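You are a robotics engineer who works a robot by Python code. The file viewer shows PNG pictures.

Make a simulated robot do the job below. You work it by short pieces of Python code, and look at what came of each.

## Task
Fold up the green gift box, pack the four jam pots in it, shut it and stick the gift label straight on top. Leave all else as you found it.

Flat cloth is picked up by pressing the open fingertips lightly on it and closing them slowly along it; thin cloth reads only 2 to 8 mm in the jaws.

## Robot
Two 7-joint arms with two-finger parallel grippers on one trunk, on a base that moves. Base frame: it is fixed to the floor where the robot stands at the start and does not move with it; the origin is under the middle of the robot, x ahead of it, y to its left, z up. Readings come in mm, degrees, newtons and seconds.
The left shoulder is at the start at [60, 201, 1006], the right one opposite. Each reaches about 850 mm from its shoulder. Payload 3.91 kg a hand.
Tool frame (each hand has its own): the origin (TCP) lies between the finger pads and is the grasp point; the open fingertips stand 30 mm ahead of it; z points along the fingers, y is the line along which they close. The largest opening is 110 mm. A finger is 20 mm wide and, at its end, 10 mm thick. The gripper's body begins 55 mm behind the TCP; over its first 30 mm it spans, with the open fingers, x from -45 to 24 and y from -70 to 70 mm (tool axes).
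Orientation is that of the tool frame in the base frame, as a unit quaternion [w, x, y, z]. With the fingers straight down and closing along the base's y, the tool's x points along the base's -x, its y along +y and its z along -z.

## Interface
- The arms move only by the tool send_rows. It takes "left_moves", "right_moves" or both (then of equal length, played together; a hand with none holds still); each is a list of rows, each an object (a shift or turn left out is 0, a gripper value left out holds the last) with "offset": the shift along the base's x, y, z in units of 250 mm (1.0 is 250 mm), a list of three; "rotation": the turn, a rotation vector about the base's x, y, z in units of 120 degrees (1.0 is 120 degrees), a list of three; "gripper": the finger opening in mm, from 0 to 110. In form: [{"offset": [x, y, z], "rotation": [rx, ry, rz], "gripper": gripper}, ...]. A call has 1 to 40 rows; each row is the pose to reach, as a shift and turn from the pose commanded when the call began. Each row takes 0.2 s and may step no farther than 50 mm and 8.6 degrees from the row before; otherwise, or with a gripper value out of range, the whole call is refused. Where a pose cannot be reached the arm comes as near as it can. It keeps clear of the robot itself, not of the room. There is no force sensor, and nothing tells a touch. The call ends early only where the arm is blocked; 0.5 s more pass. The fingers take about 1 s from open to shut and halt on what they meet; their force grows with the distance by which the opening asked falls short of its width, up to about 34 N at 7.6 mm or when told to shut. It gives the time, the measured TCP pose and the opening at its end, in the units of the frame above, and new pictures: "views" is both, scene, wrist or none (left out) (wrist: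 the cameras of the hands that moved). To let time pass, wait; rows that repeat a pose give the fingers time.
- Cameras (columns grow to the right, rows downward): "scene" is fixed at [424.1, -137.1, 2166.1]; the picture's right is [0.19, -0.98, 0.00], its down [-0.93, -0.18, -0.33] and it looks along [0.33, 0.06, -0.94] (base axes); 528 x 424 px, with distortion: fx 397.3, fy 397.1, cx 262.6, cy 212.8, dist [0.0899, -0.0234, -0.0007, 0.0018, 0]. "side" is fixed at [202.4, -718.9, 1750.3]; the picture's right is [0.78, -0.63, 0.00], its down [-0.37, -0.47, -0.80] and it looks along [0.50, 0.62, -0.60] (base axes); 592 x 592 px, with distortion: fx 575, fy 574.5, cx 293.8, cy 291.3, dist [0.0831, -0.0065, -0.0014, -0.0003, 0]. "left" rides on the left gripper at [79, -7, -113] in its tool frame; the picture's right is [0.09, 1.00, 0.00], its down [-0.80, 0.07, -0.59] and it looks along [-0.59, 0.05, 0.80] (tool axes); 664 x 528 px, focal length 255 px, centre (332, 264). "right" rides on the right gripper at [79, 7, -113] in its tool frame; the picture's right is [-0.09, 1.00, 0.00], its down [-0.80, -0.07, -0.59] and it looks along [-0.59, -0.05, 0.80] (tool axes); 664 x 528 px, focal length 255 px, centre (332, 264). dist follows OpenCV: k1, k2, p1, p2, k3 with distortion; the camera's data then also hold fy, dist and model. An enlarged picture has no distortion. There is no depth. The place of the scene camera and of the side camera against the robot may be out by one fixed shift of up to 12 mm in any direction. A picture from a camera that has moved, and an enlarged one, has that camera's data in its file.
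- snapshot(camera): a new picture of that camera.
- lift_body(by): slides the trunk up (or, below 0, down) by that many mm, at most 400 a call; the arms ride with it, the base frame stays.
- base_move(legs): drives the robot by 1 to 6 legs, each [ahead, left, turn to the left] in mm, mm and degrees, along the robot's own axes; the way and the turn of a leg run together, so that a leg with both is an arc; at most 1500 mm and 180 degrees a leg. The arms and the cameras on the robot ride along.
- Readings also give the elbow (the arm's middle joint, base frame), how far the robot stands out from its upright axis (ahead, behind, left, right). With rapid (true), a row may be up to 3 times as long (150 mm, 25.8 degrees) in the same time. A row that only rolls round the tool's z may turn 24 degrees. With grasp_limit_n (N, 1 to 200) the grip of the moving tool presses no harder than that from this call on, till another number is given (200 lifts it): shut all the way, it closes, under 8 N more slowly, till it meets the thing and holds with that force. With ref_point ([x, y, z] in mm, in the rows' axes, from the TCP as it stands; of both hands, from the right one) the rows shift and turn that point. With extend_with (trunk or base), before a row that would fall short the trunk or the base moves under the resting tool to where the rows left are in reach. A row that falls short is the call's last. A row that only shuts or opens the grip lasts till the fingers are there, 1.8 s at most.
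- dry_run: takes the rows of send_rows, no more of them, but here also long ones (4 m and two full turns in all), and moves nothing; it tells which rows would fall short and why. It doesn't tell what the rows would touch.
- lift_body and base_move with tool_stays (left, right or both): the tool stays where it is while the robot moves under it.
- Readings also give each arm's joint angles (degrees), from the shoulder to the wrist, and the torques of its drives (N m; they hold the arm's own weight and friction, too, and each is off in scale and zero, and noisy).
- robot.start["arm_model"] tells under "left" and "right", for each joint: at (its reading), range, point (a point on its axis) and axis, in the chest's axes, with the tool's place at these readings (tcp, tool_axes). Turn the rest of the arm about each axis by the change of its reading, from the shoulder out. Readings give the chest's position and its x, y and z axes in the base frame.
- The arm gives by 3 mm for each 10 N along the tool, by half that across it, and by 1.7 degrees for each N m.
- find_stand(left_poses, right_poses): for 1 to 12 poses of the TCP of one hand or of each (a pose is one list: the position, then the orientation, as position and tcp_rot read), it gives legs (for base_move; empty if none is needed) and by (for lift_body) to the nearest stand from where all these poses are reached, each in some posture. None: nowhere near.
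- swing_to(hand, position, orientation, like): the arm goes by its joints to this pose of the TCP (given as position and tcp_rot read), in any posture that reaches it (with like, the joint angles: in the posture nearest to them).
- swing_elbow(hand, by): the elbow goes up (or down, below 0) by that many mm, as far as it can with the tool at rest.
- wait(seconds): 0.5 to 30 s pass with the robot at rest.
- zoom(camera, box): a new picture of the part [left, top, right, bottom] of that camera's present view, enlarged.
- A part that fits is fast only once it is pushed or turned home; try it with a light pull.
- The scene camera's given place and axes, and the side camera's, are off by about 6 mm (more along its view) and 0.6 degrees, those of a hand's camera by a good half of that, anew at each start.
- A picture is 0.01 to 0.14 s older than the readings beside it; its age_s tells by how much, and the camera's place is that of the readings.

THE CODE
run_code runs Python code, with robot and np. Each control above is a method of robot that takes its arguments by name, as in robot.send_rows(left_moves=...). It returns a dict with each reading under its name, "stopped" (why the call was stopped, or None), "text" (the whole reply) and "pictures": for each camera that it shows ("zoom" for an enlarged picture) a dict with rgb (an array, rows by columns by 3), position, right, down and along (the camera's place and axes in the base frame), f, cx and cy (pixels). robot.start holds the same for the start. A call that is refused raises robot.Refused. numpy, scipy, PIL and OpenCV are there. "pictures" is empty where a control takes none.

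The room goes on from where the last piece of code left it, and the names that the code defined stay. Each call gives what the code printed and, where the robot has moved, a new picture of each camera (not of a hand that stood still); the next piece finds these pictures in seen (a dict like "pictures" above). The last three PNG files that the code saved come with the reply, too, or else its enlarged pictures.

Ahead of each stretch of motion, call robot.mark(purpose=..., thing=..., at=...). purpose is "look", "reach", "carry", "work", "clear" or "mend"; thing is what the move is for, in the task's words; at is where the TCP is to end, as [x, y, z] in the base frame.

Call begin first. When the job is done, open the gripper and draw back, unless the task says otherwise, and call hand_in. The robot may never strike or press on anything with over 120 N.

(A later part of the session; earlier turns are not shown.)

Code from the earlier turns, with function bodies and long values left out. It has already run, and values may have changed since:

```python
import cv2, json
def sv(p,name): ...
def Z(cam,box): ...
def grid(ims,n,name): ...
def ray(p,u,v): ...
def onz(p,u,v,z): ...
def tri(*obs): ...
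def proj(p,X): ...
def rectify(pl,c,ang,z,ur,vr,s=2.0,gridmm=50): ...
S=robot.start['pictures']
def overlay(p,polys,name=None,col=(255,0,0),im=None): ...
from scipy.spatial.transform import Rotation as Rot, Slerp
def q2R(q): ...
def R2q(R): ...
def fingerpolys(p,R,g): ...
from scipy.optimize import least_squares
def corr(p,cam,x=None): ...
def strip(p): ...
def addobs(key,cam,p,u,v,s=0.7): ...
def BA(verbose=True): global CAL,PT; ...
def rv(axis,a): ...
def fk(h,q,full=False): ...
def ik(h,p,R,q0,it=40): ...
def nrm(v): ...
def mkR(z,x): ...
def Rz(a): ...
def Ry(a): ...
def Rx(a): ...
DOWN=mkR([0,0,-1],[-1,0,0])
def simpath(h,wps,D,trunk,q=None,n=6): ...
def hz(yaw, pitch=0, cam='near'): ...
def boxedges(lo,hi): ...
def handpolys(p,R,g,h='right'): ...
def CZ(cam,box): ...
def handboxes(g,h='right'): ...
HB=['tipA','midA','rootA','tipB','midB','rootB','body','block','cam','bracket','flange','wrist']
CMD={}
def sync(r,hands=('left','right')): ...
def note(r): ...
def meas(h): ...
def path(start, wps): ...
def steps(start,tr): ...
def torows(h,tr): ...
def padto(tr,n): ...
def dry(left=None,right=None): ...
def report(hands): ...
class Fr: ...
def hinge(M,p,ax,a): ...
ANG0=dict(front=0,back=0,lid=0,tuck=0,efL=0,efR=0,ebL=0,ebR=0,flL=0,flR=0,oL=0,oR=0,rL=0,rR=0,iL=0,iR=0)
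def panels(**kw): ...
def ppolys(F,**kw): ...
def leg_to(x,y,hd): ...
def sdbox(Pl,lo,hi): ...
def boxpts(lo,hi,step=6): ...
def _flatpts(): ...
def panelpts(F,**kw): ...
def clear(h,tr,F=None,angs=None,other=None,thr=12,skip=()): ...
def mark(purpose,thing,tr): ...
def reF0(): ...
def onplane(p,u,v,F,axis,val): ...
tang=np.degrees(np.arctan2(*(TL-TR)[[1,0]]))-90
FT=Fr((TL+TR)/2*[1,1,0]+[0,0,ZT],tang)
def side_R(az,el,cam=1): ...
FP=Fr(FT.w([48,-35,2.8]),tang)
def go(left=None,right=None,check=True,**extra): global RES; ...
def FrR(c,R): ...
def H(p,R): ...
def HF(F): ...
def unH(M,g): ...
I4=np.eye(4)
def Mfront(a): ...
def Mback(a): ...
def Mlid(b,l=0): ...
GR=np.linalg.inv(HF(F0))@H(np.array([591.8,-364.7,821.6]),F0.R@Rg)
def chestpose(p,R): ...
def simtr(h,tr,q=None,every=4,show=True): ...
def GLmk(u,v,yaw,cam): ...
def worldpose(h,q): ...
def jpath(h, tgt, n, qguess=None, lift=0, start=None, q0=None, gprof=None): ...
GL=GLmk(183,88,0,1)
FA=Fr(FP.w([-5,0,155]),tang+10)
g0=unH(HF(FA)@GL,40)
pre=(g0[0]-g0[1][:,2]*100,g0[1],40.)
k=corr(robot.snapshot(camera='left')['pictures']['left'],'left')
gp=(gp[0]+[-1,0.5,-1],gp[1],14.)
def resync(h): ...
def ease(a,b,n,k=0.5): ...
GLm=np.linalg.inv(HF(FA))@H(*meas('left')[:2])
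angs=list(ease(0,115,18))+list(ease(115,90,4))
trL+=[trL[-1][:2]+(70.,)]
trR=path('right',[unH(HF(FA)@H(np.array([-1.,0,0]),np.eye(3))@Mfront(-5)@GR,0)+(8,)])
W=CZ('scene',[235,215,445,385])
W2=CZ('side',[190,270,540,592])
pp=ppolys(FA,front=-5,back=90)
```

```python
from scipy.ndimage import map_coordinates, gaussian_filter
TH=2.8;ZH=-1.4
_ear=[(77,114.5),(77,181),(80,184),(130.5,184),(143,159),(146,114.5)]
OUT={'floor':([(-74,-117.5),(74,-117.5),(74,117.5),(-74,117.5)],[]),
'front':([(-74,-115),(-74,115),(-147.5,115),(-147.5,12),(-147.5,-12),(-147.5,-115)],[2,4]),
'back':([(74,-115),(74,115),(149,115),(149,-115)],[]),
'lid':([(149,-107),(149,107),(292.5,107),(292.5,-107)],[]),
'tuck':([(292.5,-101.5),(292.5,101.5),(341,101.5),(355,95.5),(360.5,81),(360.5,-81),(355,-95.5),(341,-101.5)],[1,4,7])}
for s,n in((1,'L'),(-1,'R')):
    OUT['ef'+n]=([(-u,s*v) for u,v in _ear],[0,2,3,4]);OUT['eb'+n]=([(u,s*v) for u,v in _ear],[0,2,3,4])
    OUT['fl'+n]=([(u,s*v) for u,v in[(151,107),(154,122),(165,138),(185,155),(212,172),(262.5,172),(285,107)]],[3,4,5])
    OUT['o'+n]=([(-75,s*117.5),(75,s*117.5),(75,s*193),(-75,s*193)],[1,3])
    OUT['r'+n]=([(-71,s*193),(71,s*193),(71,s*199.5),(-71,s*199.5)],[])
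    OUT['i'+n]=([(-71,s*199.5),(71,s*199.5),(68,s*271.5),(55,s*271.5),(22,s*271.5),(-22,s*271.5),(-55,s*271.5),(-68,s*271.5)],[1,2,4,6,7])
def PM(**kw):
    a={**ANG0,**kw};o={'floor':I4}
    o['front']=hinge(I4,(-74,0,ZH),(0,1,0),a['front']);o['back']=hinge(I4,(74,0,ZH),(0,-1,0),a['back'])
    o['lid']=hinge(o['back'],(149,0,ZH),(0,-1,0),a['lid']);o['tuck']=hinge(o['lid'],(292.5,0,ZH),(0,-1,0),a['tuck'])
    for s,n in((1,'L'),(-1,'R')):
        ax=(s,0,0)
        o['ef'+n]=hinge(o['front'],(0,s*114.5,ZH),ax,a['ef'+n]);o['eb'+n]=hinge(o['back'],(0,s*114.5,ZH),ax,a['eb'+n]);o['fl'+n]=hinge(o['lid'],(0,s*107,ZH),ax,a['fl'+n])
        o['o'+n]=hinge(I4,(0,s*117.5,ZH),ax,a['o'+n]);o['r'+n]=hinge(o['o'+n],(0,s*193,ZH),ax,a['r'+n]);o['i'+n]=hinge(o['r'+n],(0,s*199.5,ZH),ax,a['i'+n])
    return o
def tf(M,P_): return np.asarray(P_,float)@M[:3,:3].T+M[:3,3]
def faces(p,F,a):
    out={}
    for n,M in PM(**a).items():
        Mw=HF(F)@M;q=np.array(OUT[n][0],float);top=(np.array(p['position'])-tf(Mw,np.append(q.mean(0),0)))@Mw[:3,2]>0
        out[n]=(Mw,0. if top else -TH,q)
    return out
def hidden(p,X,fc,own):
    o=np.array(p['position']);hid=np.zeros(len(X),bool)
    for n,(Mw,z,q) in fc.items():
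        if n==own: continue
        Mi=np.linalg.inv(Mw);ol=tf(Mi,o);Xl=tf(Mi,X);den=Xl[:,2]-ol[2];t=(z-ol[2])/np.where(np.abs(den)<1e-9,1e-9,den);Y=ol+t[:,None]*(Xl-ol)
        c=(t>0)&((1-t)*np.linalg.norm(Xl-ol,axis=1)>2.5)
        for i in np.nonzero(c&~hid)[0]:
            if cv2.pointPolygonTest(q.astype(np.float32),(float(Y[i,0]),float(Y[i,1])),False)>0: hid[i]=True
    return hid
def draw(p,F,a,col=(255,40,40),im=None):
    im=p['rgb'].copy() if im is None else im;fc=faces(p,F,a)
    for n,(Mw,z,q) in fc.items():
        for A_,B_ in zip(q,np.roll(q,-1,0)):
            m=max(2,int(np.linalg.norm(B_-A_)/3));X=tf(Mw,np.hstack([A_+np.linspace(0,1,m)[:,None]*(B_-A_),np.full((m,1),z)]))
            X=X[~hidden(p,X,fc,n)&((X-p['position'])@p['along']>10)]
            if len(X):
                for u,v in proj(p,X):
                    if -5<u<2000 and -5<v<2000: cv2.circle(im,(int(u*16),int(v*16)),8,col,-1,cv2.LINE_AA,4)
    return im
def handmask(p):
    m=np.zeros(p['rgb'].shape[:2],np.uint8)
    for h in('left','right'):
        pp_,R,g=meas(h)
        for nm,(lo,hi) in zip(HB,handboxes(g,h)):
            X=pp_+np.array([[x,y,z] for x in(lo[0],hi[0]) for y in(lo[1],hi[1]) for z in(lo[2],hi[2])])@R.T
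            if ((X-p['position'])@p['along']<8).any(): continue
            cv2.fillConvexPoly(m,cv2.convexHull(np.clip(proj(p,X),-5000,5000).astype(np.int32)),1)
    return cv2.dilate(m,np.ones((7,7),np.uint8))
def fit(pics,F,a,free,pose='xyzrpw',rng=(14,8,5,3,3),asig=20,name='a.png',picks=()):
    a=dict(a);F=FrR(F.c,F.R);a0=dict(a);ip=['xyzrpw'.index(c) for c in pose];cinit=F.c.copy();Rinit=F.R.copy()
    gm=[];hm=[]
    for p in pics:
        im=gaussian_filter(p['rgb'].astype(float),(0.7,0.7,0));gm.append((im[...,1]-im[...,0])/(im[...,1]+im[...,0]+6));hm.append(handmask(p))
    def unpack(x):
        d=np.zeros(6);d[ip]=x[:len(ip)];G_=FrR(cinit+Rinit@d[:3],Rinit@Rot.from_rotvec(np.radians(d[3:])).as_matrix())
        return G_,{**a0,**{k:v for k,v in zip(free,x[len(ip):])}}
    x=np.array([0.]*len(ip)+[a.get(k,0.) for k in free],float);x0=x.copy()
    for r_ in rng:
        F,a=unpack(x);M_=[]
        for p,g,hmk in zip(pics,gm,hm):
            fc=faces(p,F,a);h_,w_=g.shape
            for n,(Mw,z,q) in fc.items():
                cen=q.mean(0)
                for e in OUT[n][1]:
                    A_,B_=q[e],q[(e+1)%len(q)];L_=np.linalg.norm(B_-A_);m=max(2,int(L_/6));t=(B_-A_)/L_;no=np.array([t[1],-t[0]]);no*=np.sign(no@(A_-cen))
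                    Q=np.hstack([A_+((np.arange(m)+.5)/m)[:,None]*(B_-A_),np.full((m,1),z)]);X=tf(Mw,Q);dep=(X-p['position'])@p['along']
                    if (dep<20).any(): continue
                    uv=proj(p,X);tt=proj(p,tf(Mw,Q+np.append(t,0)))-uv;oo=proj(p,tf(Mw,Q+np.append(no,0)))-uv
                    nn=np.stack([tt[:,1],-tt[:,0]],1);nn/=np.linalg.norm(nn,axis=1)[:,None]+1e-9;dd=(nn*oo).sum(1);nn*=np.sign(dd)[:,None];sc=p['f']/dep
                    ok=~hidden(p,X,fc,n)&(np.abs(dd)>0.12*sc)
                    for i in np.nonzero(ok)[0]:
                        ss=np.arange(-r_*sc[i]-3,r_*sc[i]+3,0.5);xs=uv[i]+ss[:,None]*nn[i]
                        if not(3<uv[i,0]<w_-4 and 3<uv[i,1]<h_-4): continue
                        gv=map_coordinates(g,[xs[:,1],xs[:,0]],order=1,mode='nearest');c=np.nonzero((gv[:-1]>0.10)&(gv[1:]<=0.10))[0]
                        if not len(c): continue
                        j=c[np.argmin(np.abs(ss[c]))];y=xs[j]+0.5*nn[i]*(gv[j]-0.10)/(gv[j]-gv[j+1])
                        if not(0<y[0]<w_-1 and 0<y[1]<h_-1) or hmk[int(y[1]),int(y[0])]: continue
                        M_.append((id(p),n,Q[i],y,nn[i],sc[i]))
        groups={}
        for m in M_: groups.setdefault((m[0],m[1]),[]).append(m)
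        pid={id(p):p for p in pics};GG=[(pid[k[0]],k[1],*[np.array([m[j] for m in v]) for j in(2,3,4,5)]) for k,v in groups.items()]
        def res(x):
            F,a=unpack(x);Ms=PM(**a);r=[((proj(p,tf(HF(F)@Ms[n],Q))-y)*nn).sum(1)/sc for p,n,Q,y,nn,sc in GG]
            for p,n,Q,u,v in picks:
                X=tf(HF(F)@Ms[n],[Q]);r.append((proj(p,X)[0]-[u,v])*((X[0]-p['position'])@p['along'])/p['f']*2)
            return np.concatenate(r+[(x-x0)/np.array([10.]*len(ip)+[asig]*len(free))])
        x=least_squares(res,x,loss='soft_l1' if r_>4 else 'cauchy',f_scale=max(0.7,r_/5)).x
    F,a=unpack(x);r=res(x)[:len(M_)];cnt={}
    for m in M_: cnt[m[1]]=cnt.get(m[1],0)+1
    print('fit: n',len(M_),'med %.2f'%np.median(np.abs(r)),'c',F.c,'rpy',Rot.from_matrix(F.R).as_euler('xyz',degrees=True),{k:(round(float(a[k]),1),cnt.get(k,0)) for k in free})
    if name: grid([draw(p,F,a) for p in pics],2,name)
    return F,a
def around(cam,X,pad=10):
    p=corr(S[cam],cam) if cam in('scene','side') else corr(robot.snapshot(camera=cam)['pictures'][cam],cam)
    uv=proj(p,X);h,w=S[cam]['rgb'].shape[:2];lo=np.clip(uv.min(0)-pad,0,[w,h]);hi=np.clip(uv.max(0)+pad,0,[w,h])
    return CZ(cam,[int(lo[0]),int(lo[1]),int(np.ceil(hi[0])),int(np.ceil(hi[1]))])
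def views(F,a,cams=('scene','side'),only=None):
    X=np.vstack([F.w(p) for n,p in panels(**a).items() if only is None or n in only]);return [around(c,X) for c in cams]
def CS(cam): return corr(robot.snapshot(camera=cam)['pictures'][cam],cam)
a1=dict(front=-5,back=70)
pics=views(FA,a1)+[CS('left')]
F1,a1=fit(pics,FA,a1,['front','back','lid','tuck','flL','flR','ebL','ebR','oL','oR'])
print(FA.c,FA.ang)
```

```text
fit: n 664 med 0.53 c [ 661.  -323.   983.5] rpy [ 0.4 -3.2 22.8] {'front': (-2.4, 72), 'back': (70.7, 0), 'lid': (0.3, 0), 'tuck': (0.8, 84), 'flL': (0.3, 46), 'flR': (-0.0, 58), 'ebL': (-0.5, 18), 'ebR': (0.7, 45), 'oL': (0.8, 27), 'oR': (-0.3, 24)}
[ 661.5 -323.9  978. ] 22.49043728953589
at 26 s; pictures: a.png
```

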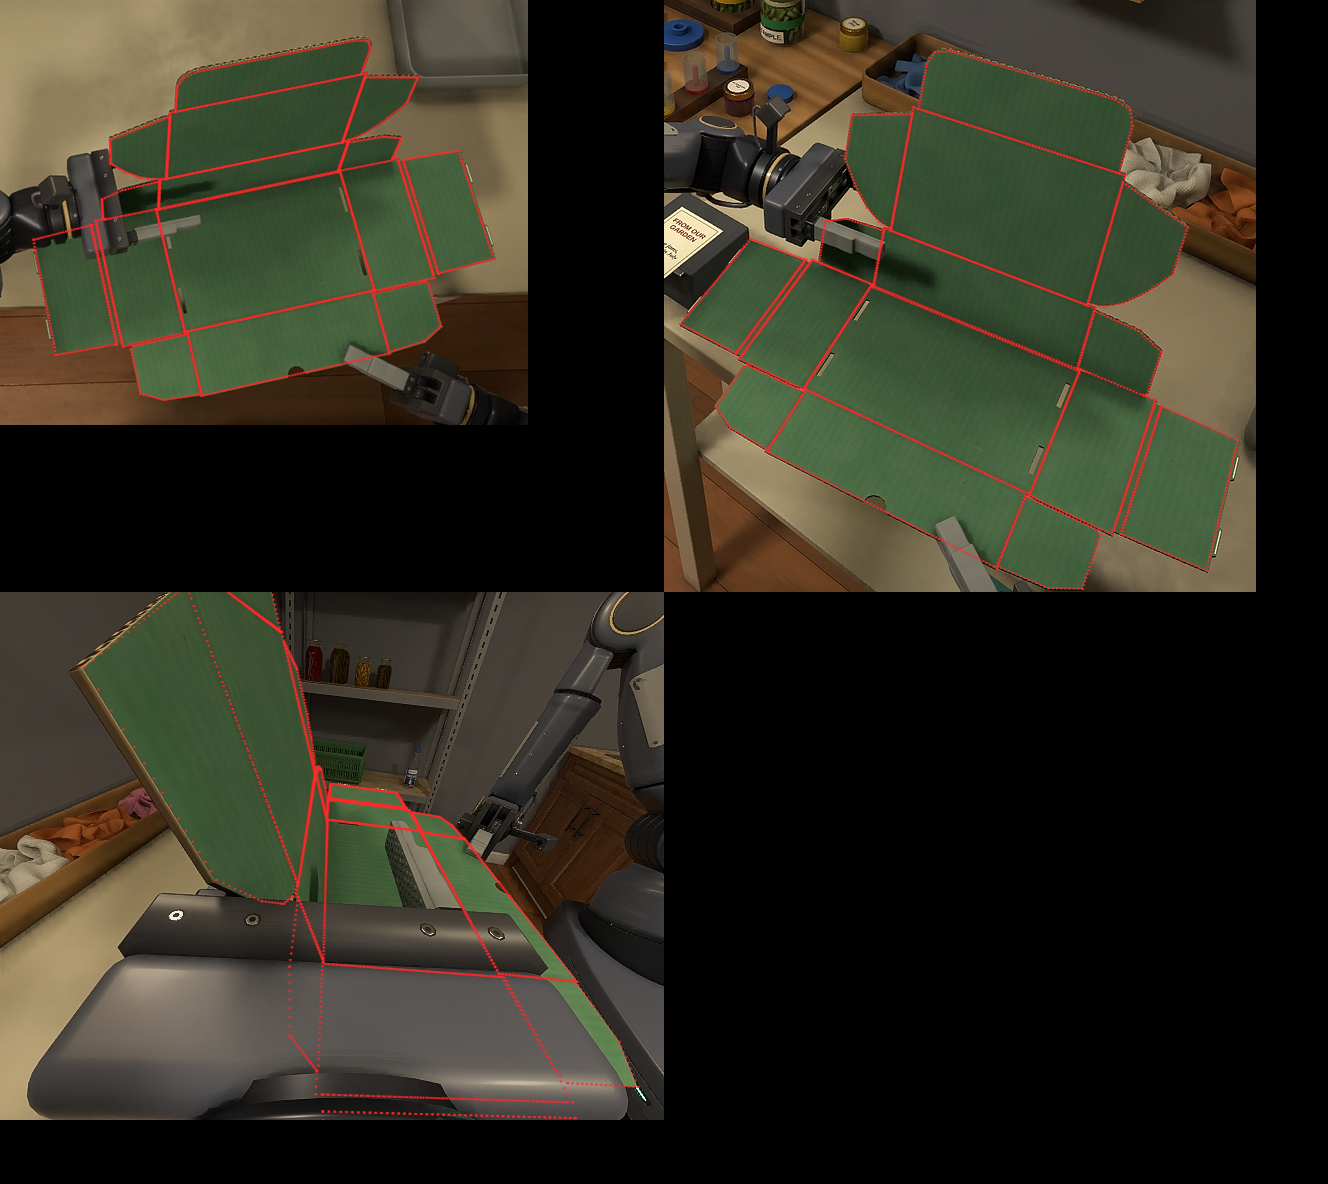

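```python
Hfront=HF(F1)@PM(**a1)['front']   # front wall as the right hand holds it
GRm=np.linalg.inv(Hfront)@H(*meas('right')[:2]);print('grip R',GRm[:3,3],GR[:3,3],np.degrees(Rot.from_matrix(GRm[:3,:3]@GR[:3,:3].T).as_rotvec()))
Hb=Hfront@np.linalg.inv(Mfront(-4.8));GL=GLmk(185,90,0,1)
trL=path('left',[unH(Hb@Mlid(69)@GL,26.)+(5,)])
mark('reach','green gift box',trL);go(left=trL)
F1=FrR(Hb[:3,3],Hb[:3,:3]);a1=dict(front=-4.8,back=69)
F1,a1=fit(views(F1,a1)+[CS('left')],F1,a1,['front','back','lid','tuck','flL','flR','ebL','ebR','oL','oR'])
print(np.linalg.inv(HF(F1)@PM(**a1)['lid'])@H(*meas('left')[:2]))
```

```text
grip R [-152.1  -84.8   -1.2] [-150.3  -84.6   -1.4] [-0.3  0.6 -0.2]
t 27.5
left p [ 716.6 -168.7 1087.3] dp [-2.1  0.7  2.4] dR [0.1 0.  0.1] g 25.6 q [19 43 17 73 63 73 86] tau [-8.1, -10.45, 2.93, -5.11, 0.82, 0.35, 0.05]
fit: n 647 med 0.49 c [ 661.4 -322.6  983.1] rpy [ 0.4 -3.6 22.8] {'front': (-1.1, 51), 'back': (62.4, 0), 'lid': (-0.2, 0), 'tuck': (0.6, 79), 'flL': (-0.3, 48), 'flR': (0.9, 48), 'ebL': (-0.1, 23), 'ebR': (0.1, 48), 'oL': (1.0, 29), 'oR': (-0.6, 33)}
[[  1.   -0.1  -0.  180.5]
 [ -0.   -0.   -1.  121. ]
 [  0.1   1.   -0.    5.9]
 [  0.    0.    0.    1. ]]
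at 28 s; pictures: scene, left, side, a.png
```

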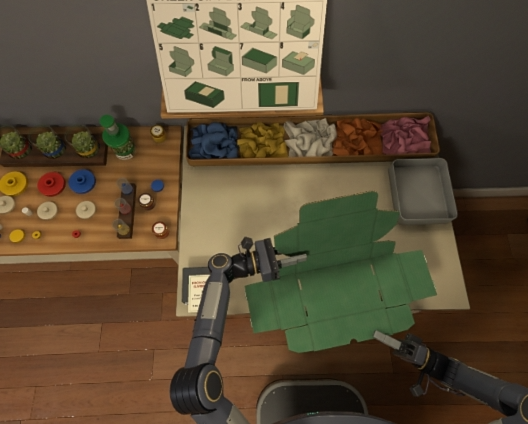

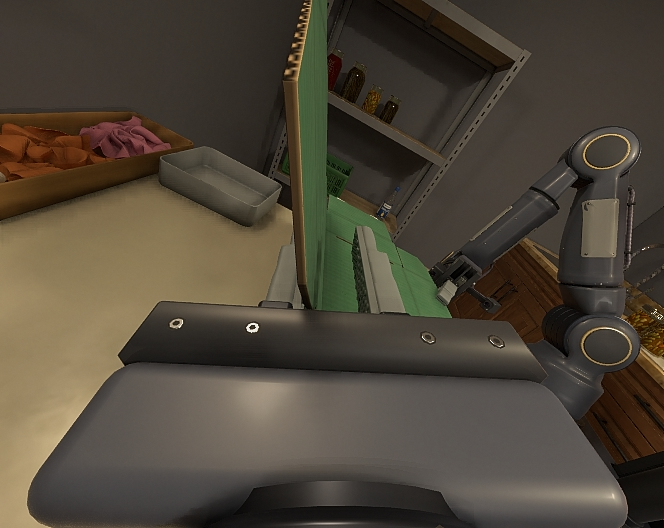

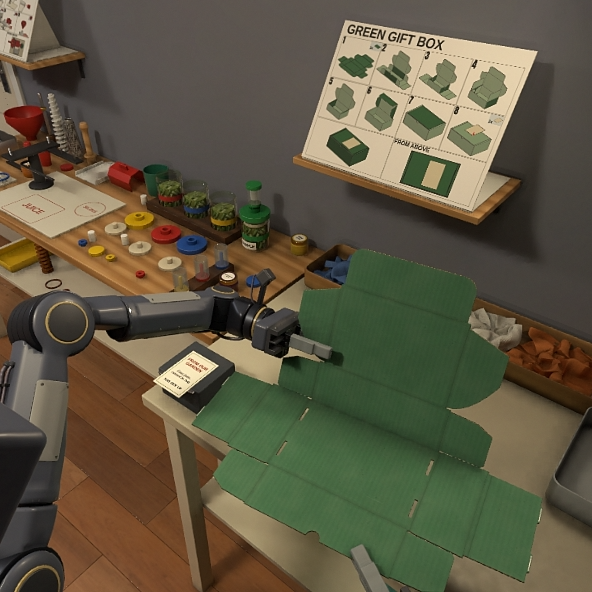

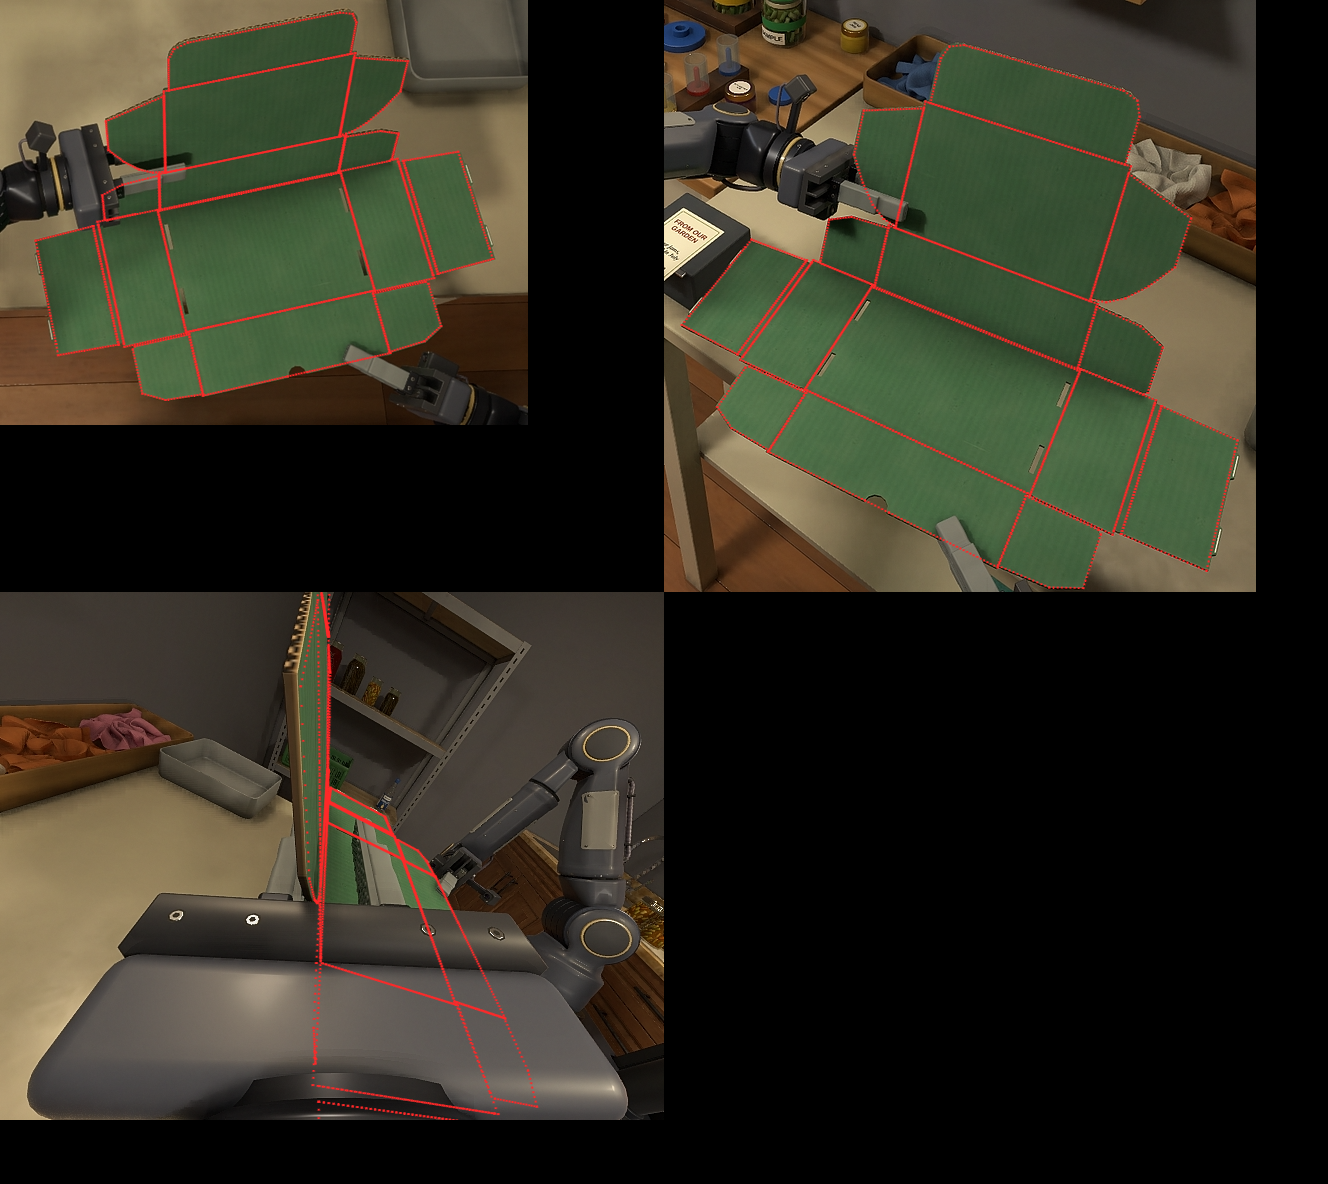

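```python
k=CZ('left',[250,200,400,320]);k2=CZ('right',[200,0,450,200])
grid([k['rgb'],overlay(k,fingerpolys(*meas('left')),im=draw(k,F1,a1)),k2['rgb'],CZ('right',[250,60,400,180])['rgb']],2,'a.png')
print(robot.wait(seconds=1)['time_s'])
F2,a2=fit(views(F1,a1)+[CS('left')],F1,a1,['front','back','lid','tuck','flL','flR','ebL','ebR','oL','oR'],name=None)
```

```text
28.5
fit: n 652 med 0.48 c [ 661.2 -322.7  984. ] rpy [ 0.3 -3.7 22.8] {'front': (-1.6, 51), 'back': (62.3, 0), 'lid': (-0.0, 0), 'tuck': (0.4, 80), 'flL': (-1.3, 52), 'flR': (0.2, 48), 'ebL': (-0.5, 22), 'ebR': (-0.2, 48), 'oL': (0.8, 27), 'oR': (-0.9, 36)}
at 29 s; pictures: scene, side, a.png
```

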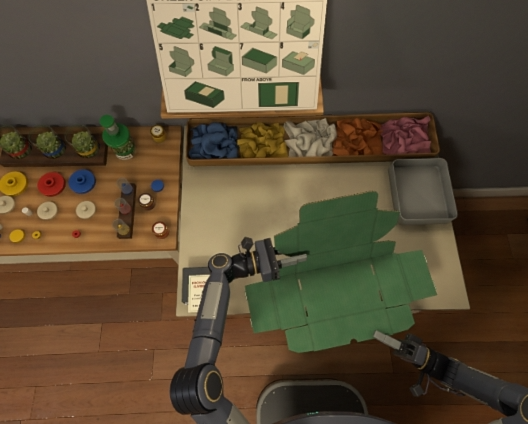

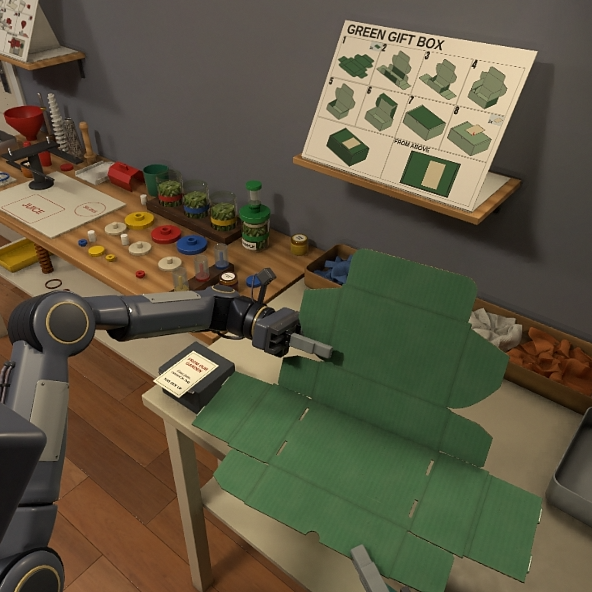

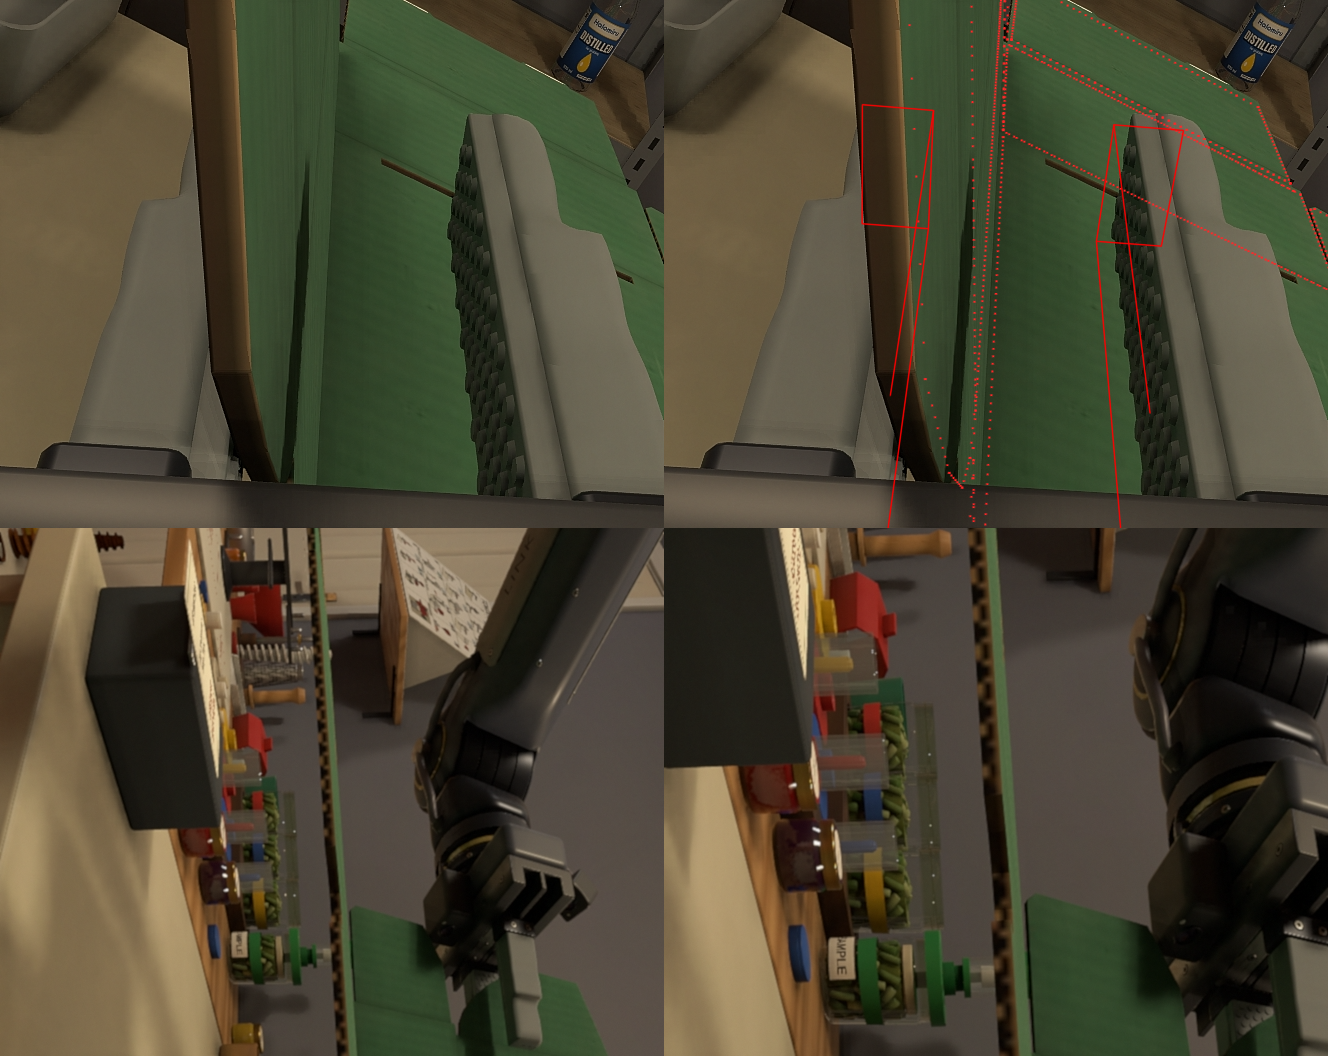

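```python
F1,a1=F2,a2
resync('left')
Hl=HF(F1)@PM(**a1)['lid'];GL=GLmk(268,91,0,1)
trL=path('left',[unH(Hl@GL,14.)+(6,)]);trL+=[trL[-1][:2]+(0.,)]
clear('left',trL,F1,a1,thr=6)
test=[unH(HF(F1)@Mlid(a)@GL,3.) for a in(140,150,160,165)]
for t,a in zip(test,(140,150,160,165)): print(a,end=' ');clear('left',[t],F1,dict(front=-1.5,back=a),skip=('lid','flL'),thr=20);clear('right',[meas('right')],F1,dict(front=-1.5,back=a),skip=('front','efR'),thr=30)
mark('work','green gift box',trL);go(left=trL)
F1,a1=fit(views(F1,a1),F1,a1,['front','back','lid','flR','tuck'],name=None)
GLm=np.linalg.inv(HF(F1)@Mlid(a1['back'],a1['lid']))@H(*meas('left')[:2]);print(GLm)
```

```text
left near: rootB-flL -1@6, tipA-lid -1@6, tipA-flL -1@6, midB-flL -1@6, midA-flL -0@6, tipB-flL 1@6, tipB-lid 1@6, rootA-flL 1@6, body-flL 4@0, midA-lid 6@6
140 left near: tipB-tuck 15@0, tipA-tuck 16@0, midB-tuck 19@0, midA-tuck 19@0
right near: 
150 left near: tipB-tuck 15@0, tipA-tuck 15@0, midB-tuck 19@0, midA-tuck 19@0
right near: 
160 left near: body-efL 3@0, tipB-tuck 15@0, tipA-tuck 15@0, midB-tuck 18@0, midA-tuck 19@0
right near: 
165 left near: body-efL -8@0, tipB-tuck 15@0, tipA-tuck 15@0, flange-iL 17@0, midB-tuck 18@0, midA-tuck 19@0
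right near: body-tuck 28@0
t 30.8
left p [ 756.7 -153.5 1164.7] dp [ 1.2 -0.7 -0.5] dR [-0.3 -0.3 -0.2] g 2.4 q [ 13  46  16  53  60  78 106] tau [-8.77, -10.94, 2.67, -5.71, 0.95, 0.13, 0.06]
fit: n 587 med 0.51 c [ 661.2 -323.5  987.1] rpy [ 0.2 -5.2 22.5] {'front': (-0.4, 50), 'back': (60.7, 0), 'lid': (0.5, 0), 'flR': (-0.3, 48), 'tuck': (0.1, 78)}
[[  1.    0.    0.  263.3]
 [  0.    0.   -1.  121.1]
 [ -0.    1.    0.   -4.8]
 [  0.    0.    0.    1. ]]
at 31 s; pictures: scene, left, side, 128_zoom.png, 129_zoom.png
```

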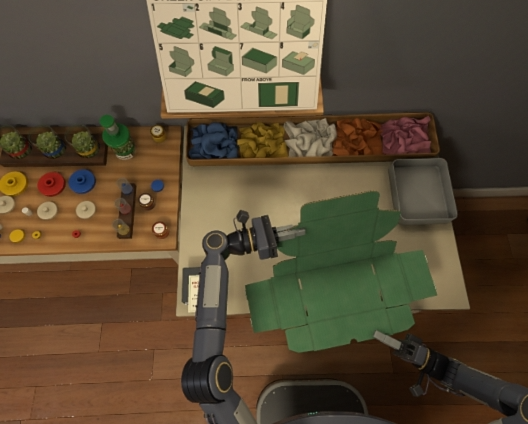

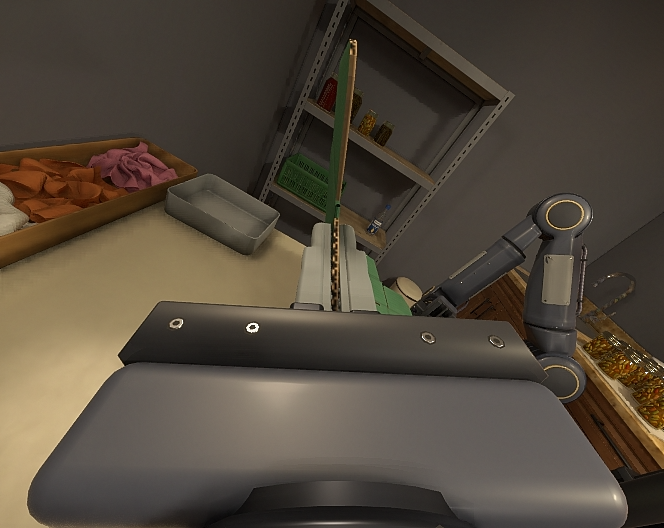

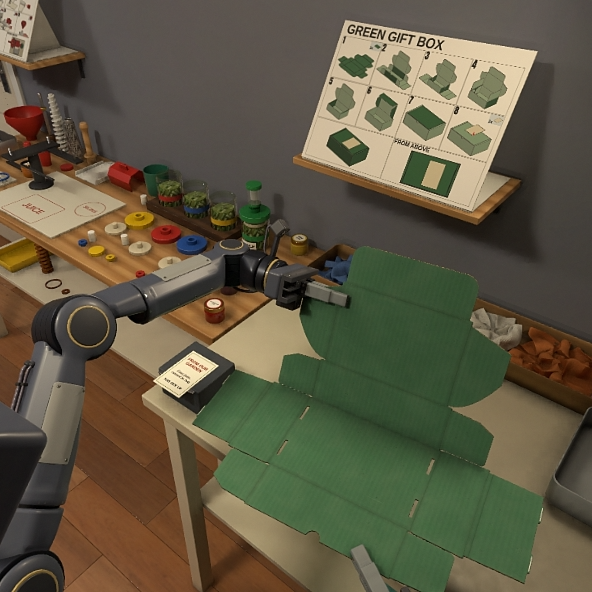

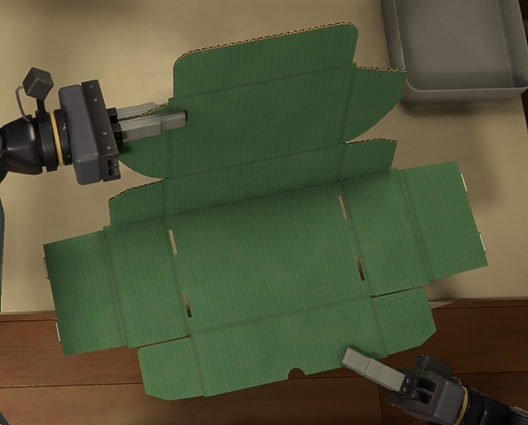

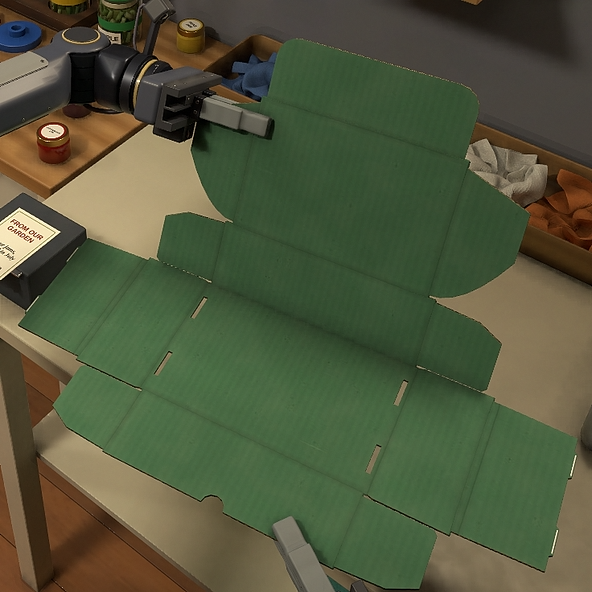

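```python
resync('left')
GLm=np.linalg.inv(HF(F1)@Mlid(a1['back'],0))@H(*meas('left')[:2])
trL=[unH(HF(F1)@Mlid(a)@GLm,0.) for a in ease(a1['back'],150,15)]
mark('work','green gift box',trL);go(left=trL)
a2=dict(a1,back=150,lid=0)
F2,a2=fit(views(F1,a2)+[CS('right')],F1,a2,['front','back','lid','flR','tuck']);report(['right'])
```

```text
t 34.2
left p [ 523.2 -247.9 1074.2] dp [-2.1  1.3 -0.2] dR [-0.1 -0.9  0.7] g 2.4 q [ 32  18  26 122  74  68 -25] tau [-7.07, -4.5, 2.89, -1.04, -0.37, 0.6, 0.53]
fit: n 450 med 0.66 c [ 658.8 -323.3  980.8] rpy [-0.5 -5.5 23.6] {'front': (3.5, 30), 'back': (138.6, 0), 'lid': (14.0, 0), 'flR': (-1.1, 19), 'tuck': (-1.9, 91)}
right p [ 553.  -461.5  967.9] dp [-1.4 -1.7 -2.1] dR [-0.6  0.3  0.5] g 2.9 q [ 20  30 -10 133  86  80 -85] tau [-4.83, -11.24, 3.89, -1.06, 0.99, 2.52, 0.0]
at 36 s; pictures: scene, left, side, a.png
```

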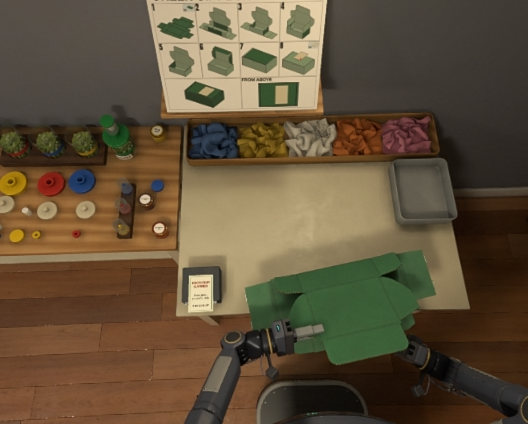

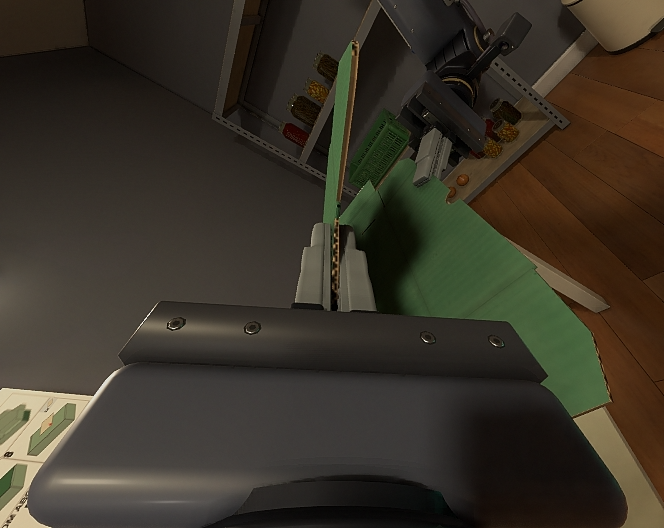

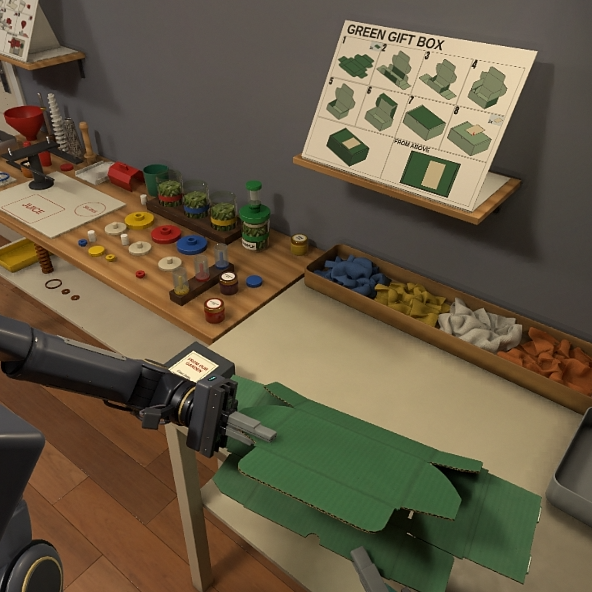

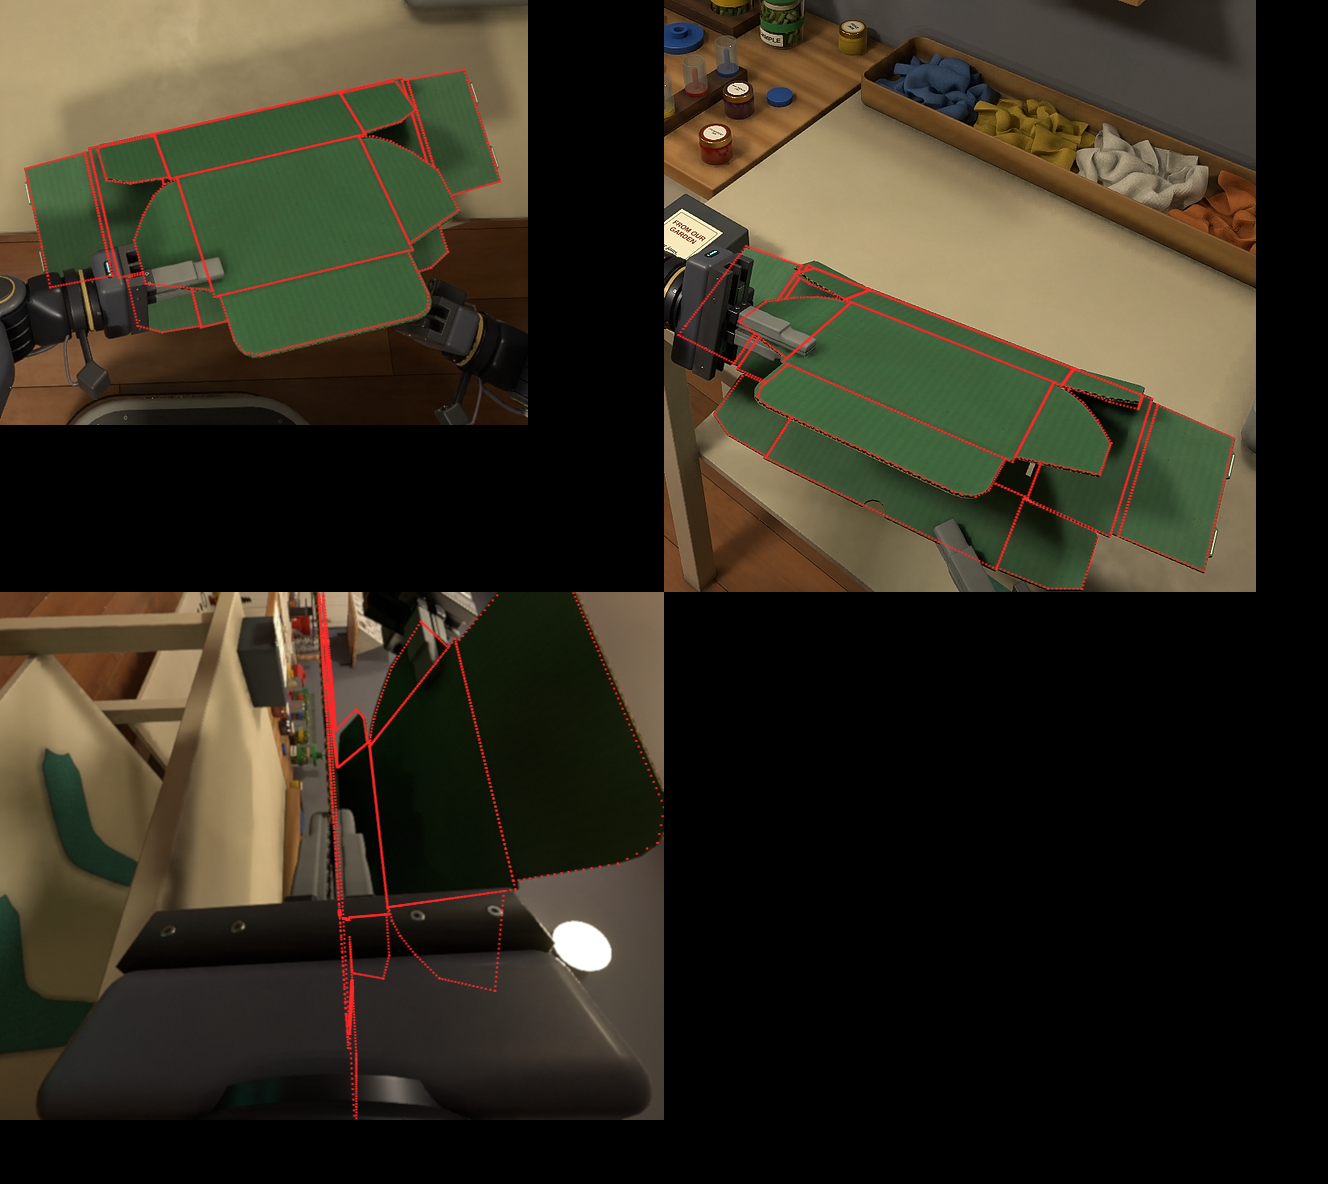

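```python
trL=[unH(HF(F1)@Mlid(a)@GLm,0.) for a in ease(150,85,11)];trL+=[trL[-1][:2]+(90.,)]
mark('work','green gift box',trL);go(left=trL)
a2=dict(a1,back=82,lid=2)
F2,a2=fit(views(F1,a2)+[CS('left')],F1,a2,['front','back','lid','flR','flL','tuck','ebL','ebR'],rng=(25,14,8,5,3,3));report(['right'])
print(np.linalg.inv(HF(F2)@PM(**a2)['lid'])@H(*meas('left')[:2]))
```

```text
t 39.0
left p [ 682.1 -183.2 1180.8] dp [-2.7  0.2 -1.4] dR [0.  0.  0.4] g 89.6 q [18 32 20 76 63 72 75] tau [-6.83, -9.46, 2.81, -5.78, 0.89, 0.17, 0.03]
fit: n 609 med 0.52 c [ 660.9 -321.9  981. ] rpy [ 0.3 -3.  23. ] {'front': (-0.1, 50), 'back': (76.4, 0), 'lid': (-1.2, 0), 'flR': (0.0, 58), 'flL': (51.7, 3), 'tuck': (1.3, 118), 'ebL': (-3.3, 31), 'ebR': (-1.1, 49)}
right p [ 553.8 -458.4  970.2] dp [-0.6  1.4  0.2] dR [ 0.1  0.3 -0.1] g 2.9 q [ 20  30  -9 134  87  80 -86] tau [-2.98, -10.05, 1.87, -1.13, 0.2, 1.49, -0.01]
[[  1.   -0.2   0.  266.7]
 [  0.    0.   -1.  120.3]
 [  0.2   1.    0.   37.4]
 [  0.    0.    0.    1. ]]
at 39 s; pictures: scene, left, side, a.png
```

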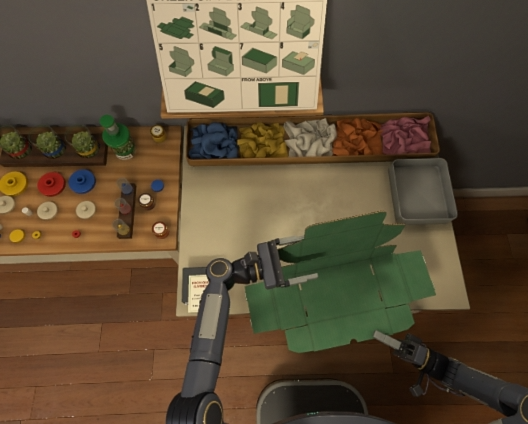

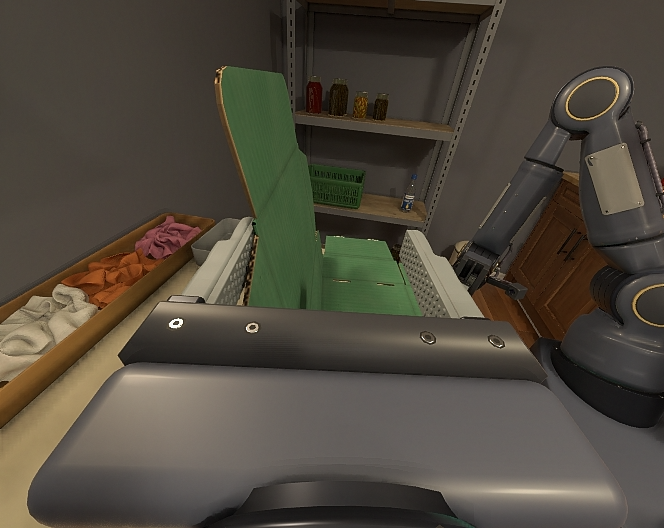

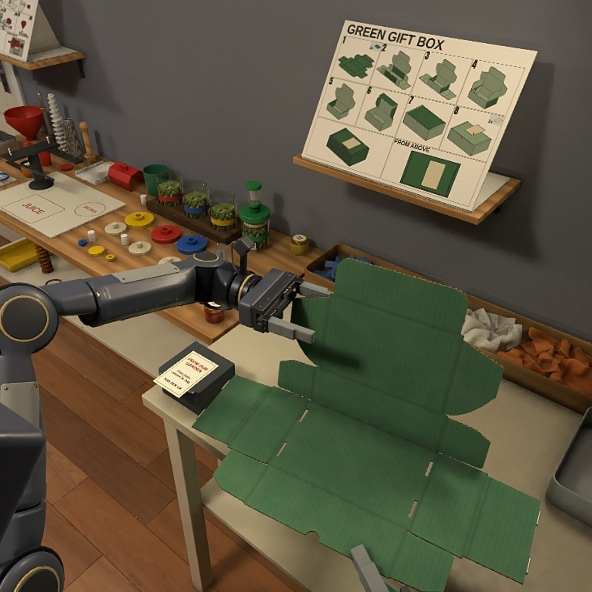

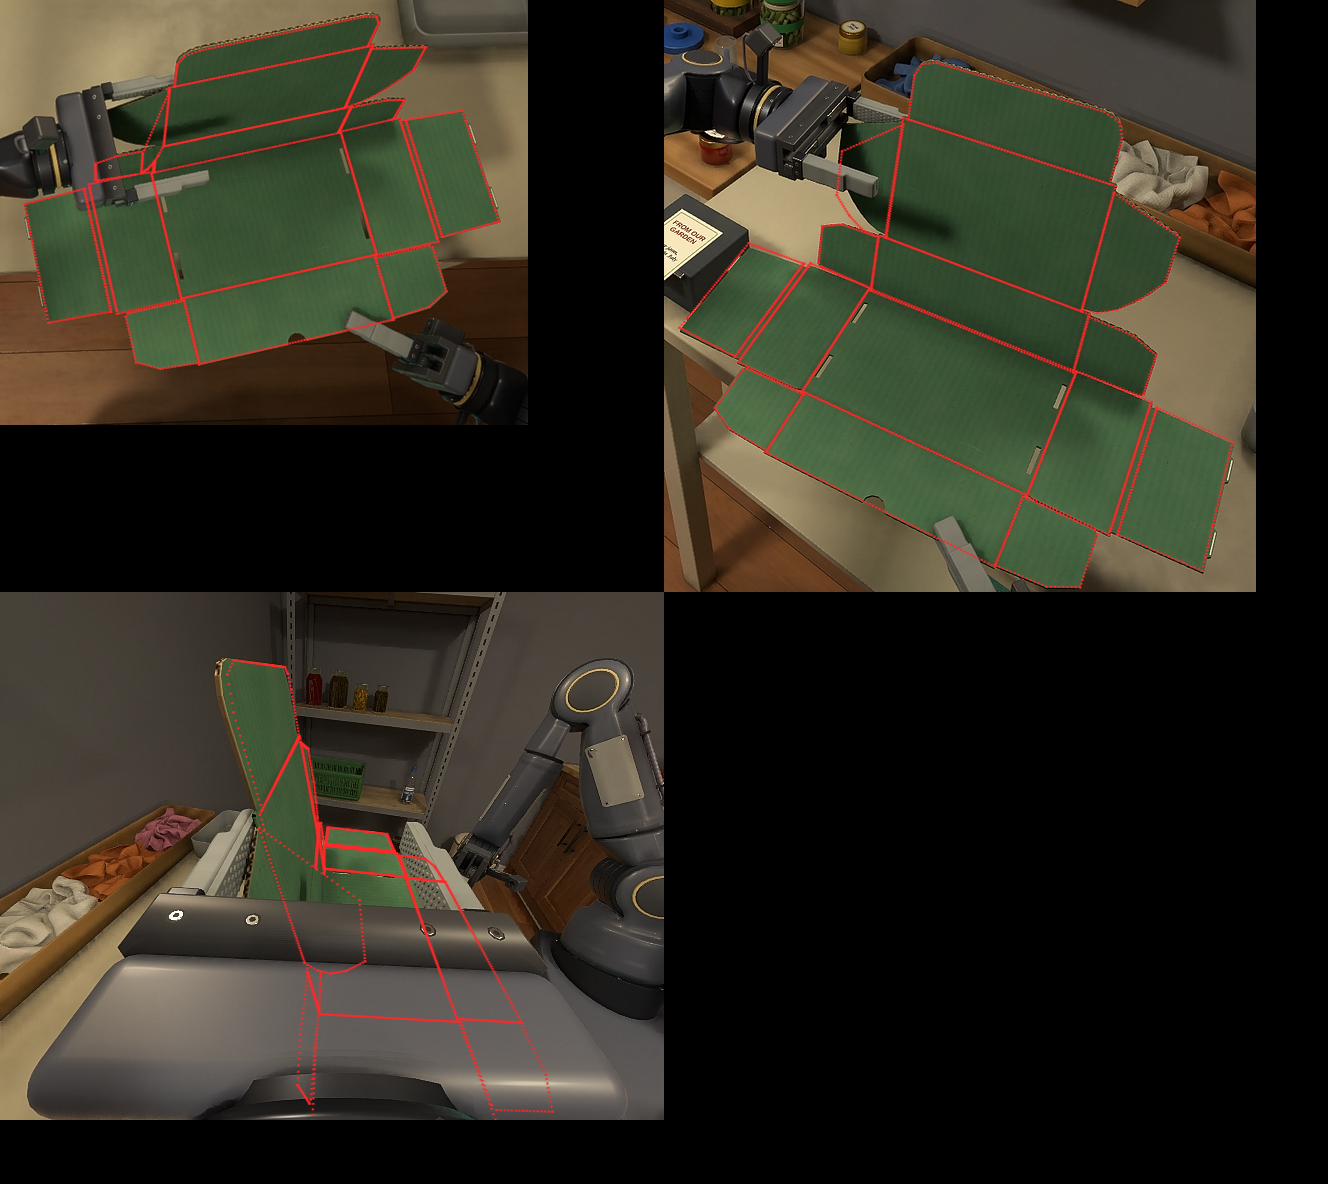

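```python
a2['flL']=0;F1,a1=F2,dict(front=0,back=76.4)
Hfront=HF(F2)@PM(**a2)['front'];GRm=np.linalg.inv(Hfront)@H(*meas('right')[:2]);print(GRm[:3,3],np.degrees(Rot.from_matrix(GRm[:3,:3]@GR[:3,:3].T).as_rotvec()))
GR2=H(np.array([GRm[0,3],GRm[1,3],-1.4]),Rz(0.3)@GR[:3,:3])
FP=Fr(FT.w([37,-35,2.8]),tang)
pR=CMD['right'];tg=unH(HF(FP)@GR2,0.);tg=(tg[0]+[0,0,0.5],tg[1],0.)
trR=[pR]*2+path('right',[tg+(13,)])
pL,RL_,_=CMD['left']
RH=Rx(-15)@DOWN;print(RH[:,2])
hold=FP.tip([22,55,22],RH,0.,0)[:3]
sl=Slerp([0,1],Rot.from_matrix([RL_,hold[1]]))
trL=path('left',[(pL-RL_[:,2]*45,sl(0.06).as_matrix(),90,4),(FP.w([20,130,270]),sl(0.55).as_matrix(),45,8),(FP.w([18,75,135]),sl(0.93).as_matrix(),5,7),hold+(5,)])
dry(left=trL,right=trR)
def Fat(i):
    t=trR[min(i,len(trR)-1)];M=H(t[0],t[1])@np.linalg.inv(GR2);return FrR(M[:3,3],M[:3,:3])
for i in range(0,len(trL),2): print(i,end=' ');clear('left',[trL[i]],Fat(i),a1,thr=20)
simtr('left',trL)
```

```text
[-152.3  -83.7   -2.4] [-0.1 -1.7 -0.6]
[ 0.  -0.3 -1. ]
left 24 rows, max step (np.float64(22.8), np.float64(8.7))
right 15 rows, max step (np.float64(15.5), np.float64(1.1))
every row is in reach
0 left near: tipB-lid 14@0, tipB-flL 14@0, midB-flL 15@0, body-flL 15@0, rootB-flL 18@0, tipB-tuck 19@0
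2 left near: tipB-flL 13@0, midB-flL 16@0
4 left near: tipB-flL 13@0
6 left near: 
8 left near: 
10 left near: 
12 left near: 
14 left near: 
16 left near: 
18 left near: 
20 left near: 
22 left near: 
  left 0 [19 33 20 74 62 74 75] err 0
  left 4 [22 34 22 67 54 83 74] err 0
  left 8 [17 37 24 61 33 91 60] err 0
  left 12 [ 9 39 24 64 12 87 43] err 0
  left 16 [ 0 40 21 73 -7 73 32] err 0
  left 20 [ -4  45  17  80 -17  59  29] err 0
  left 23 [ -5  49  15  83 -21  53  29] err 0
at 39 s; pictures: scene, side
```

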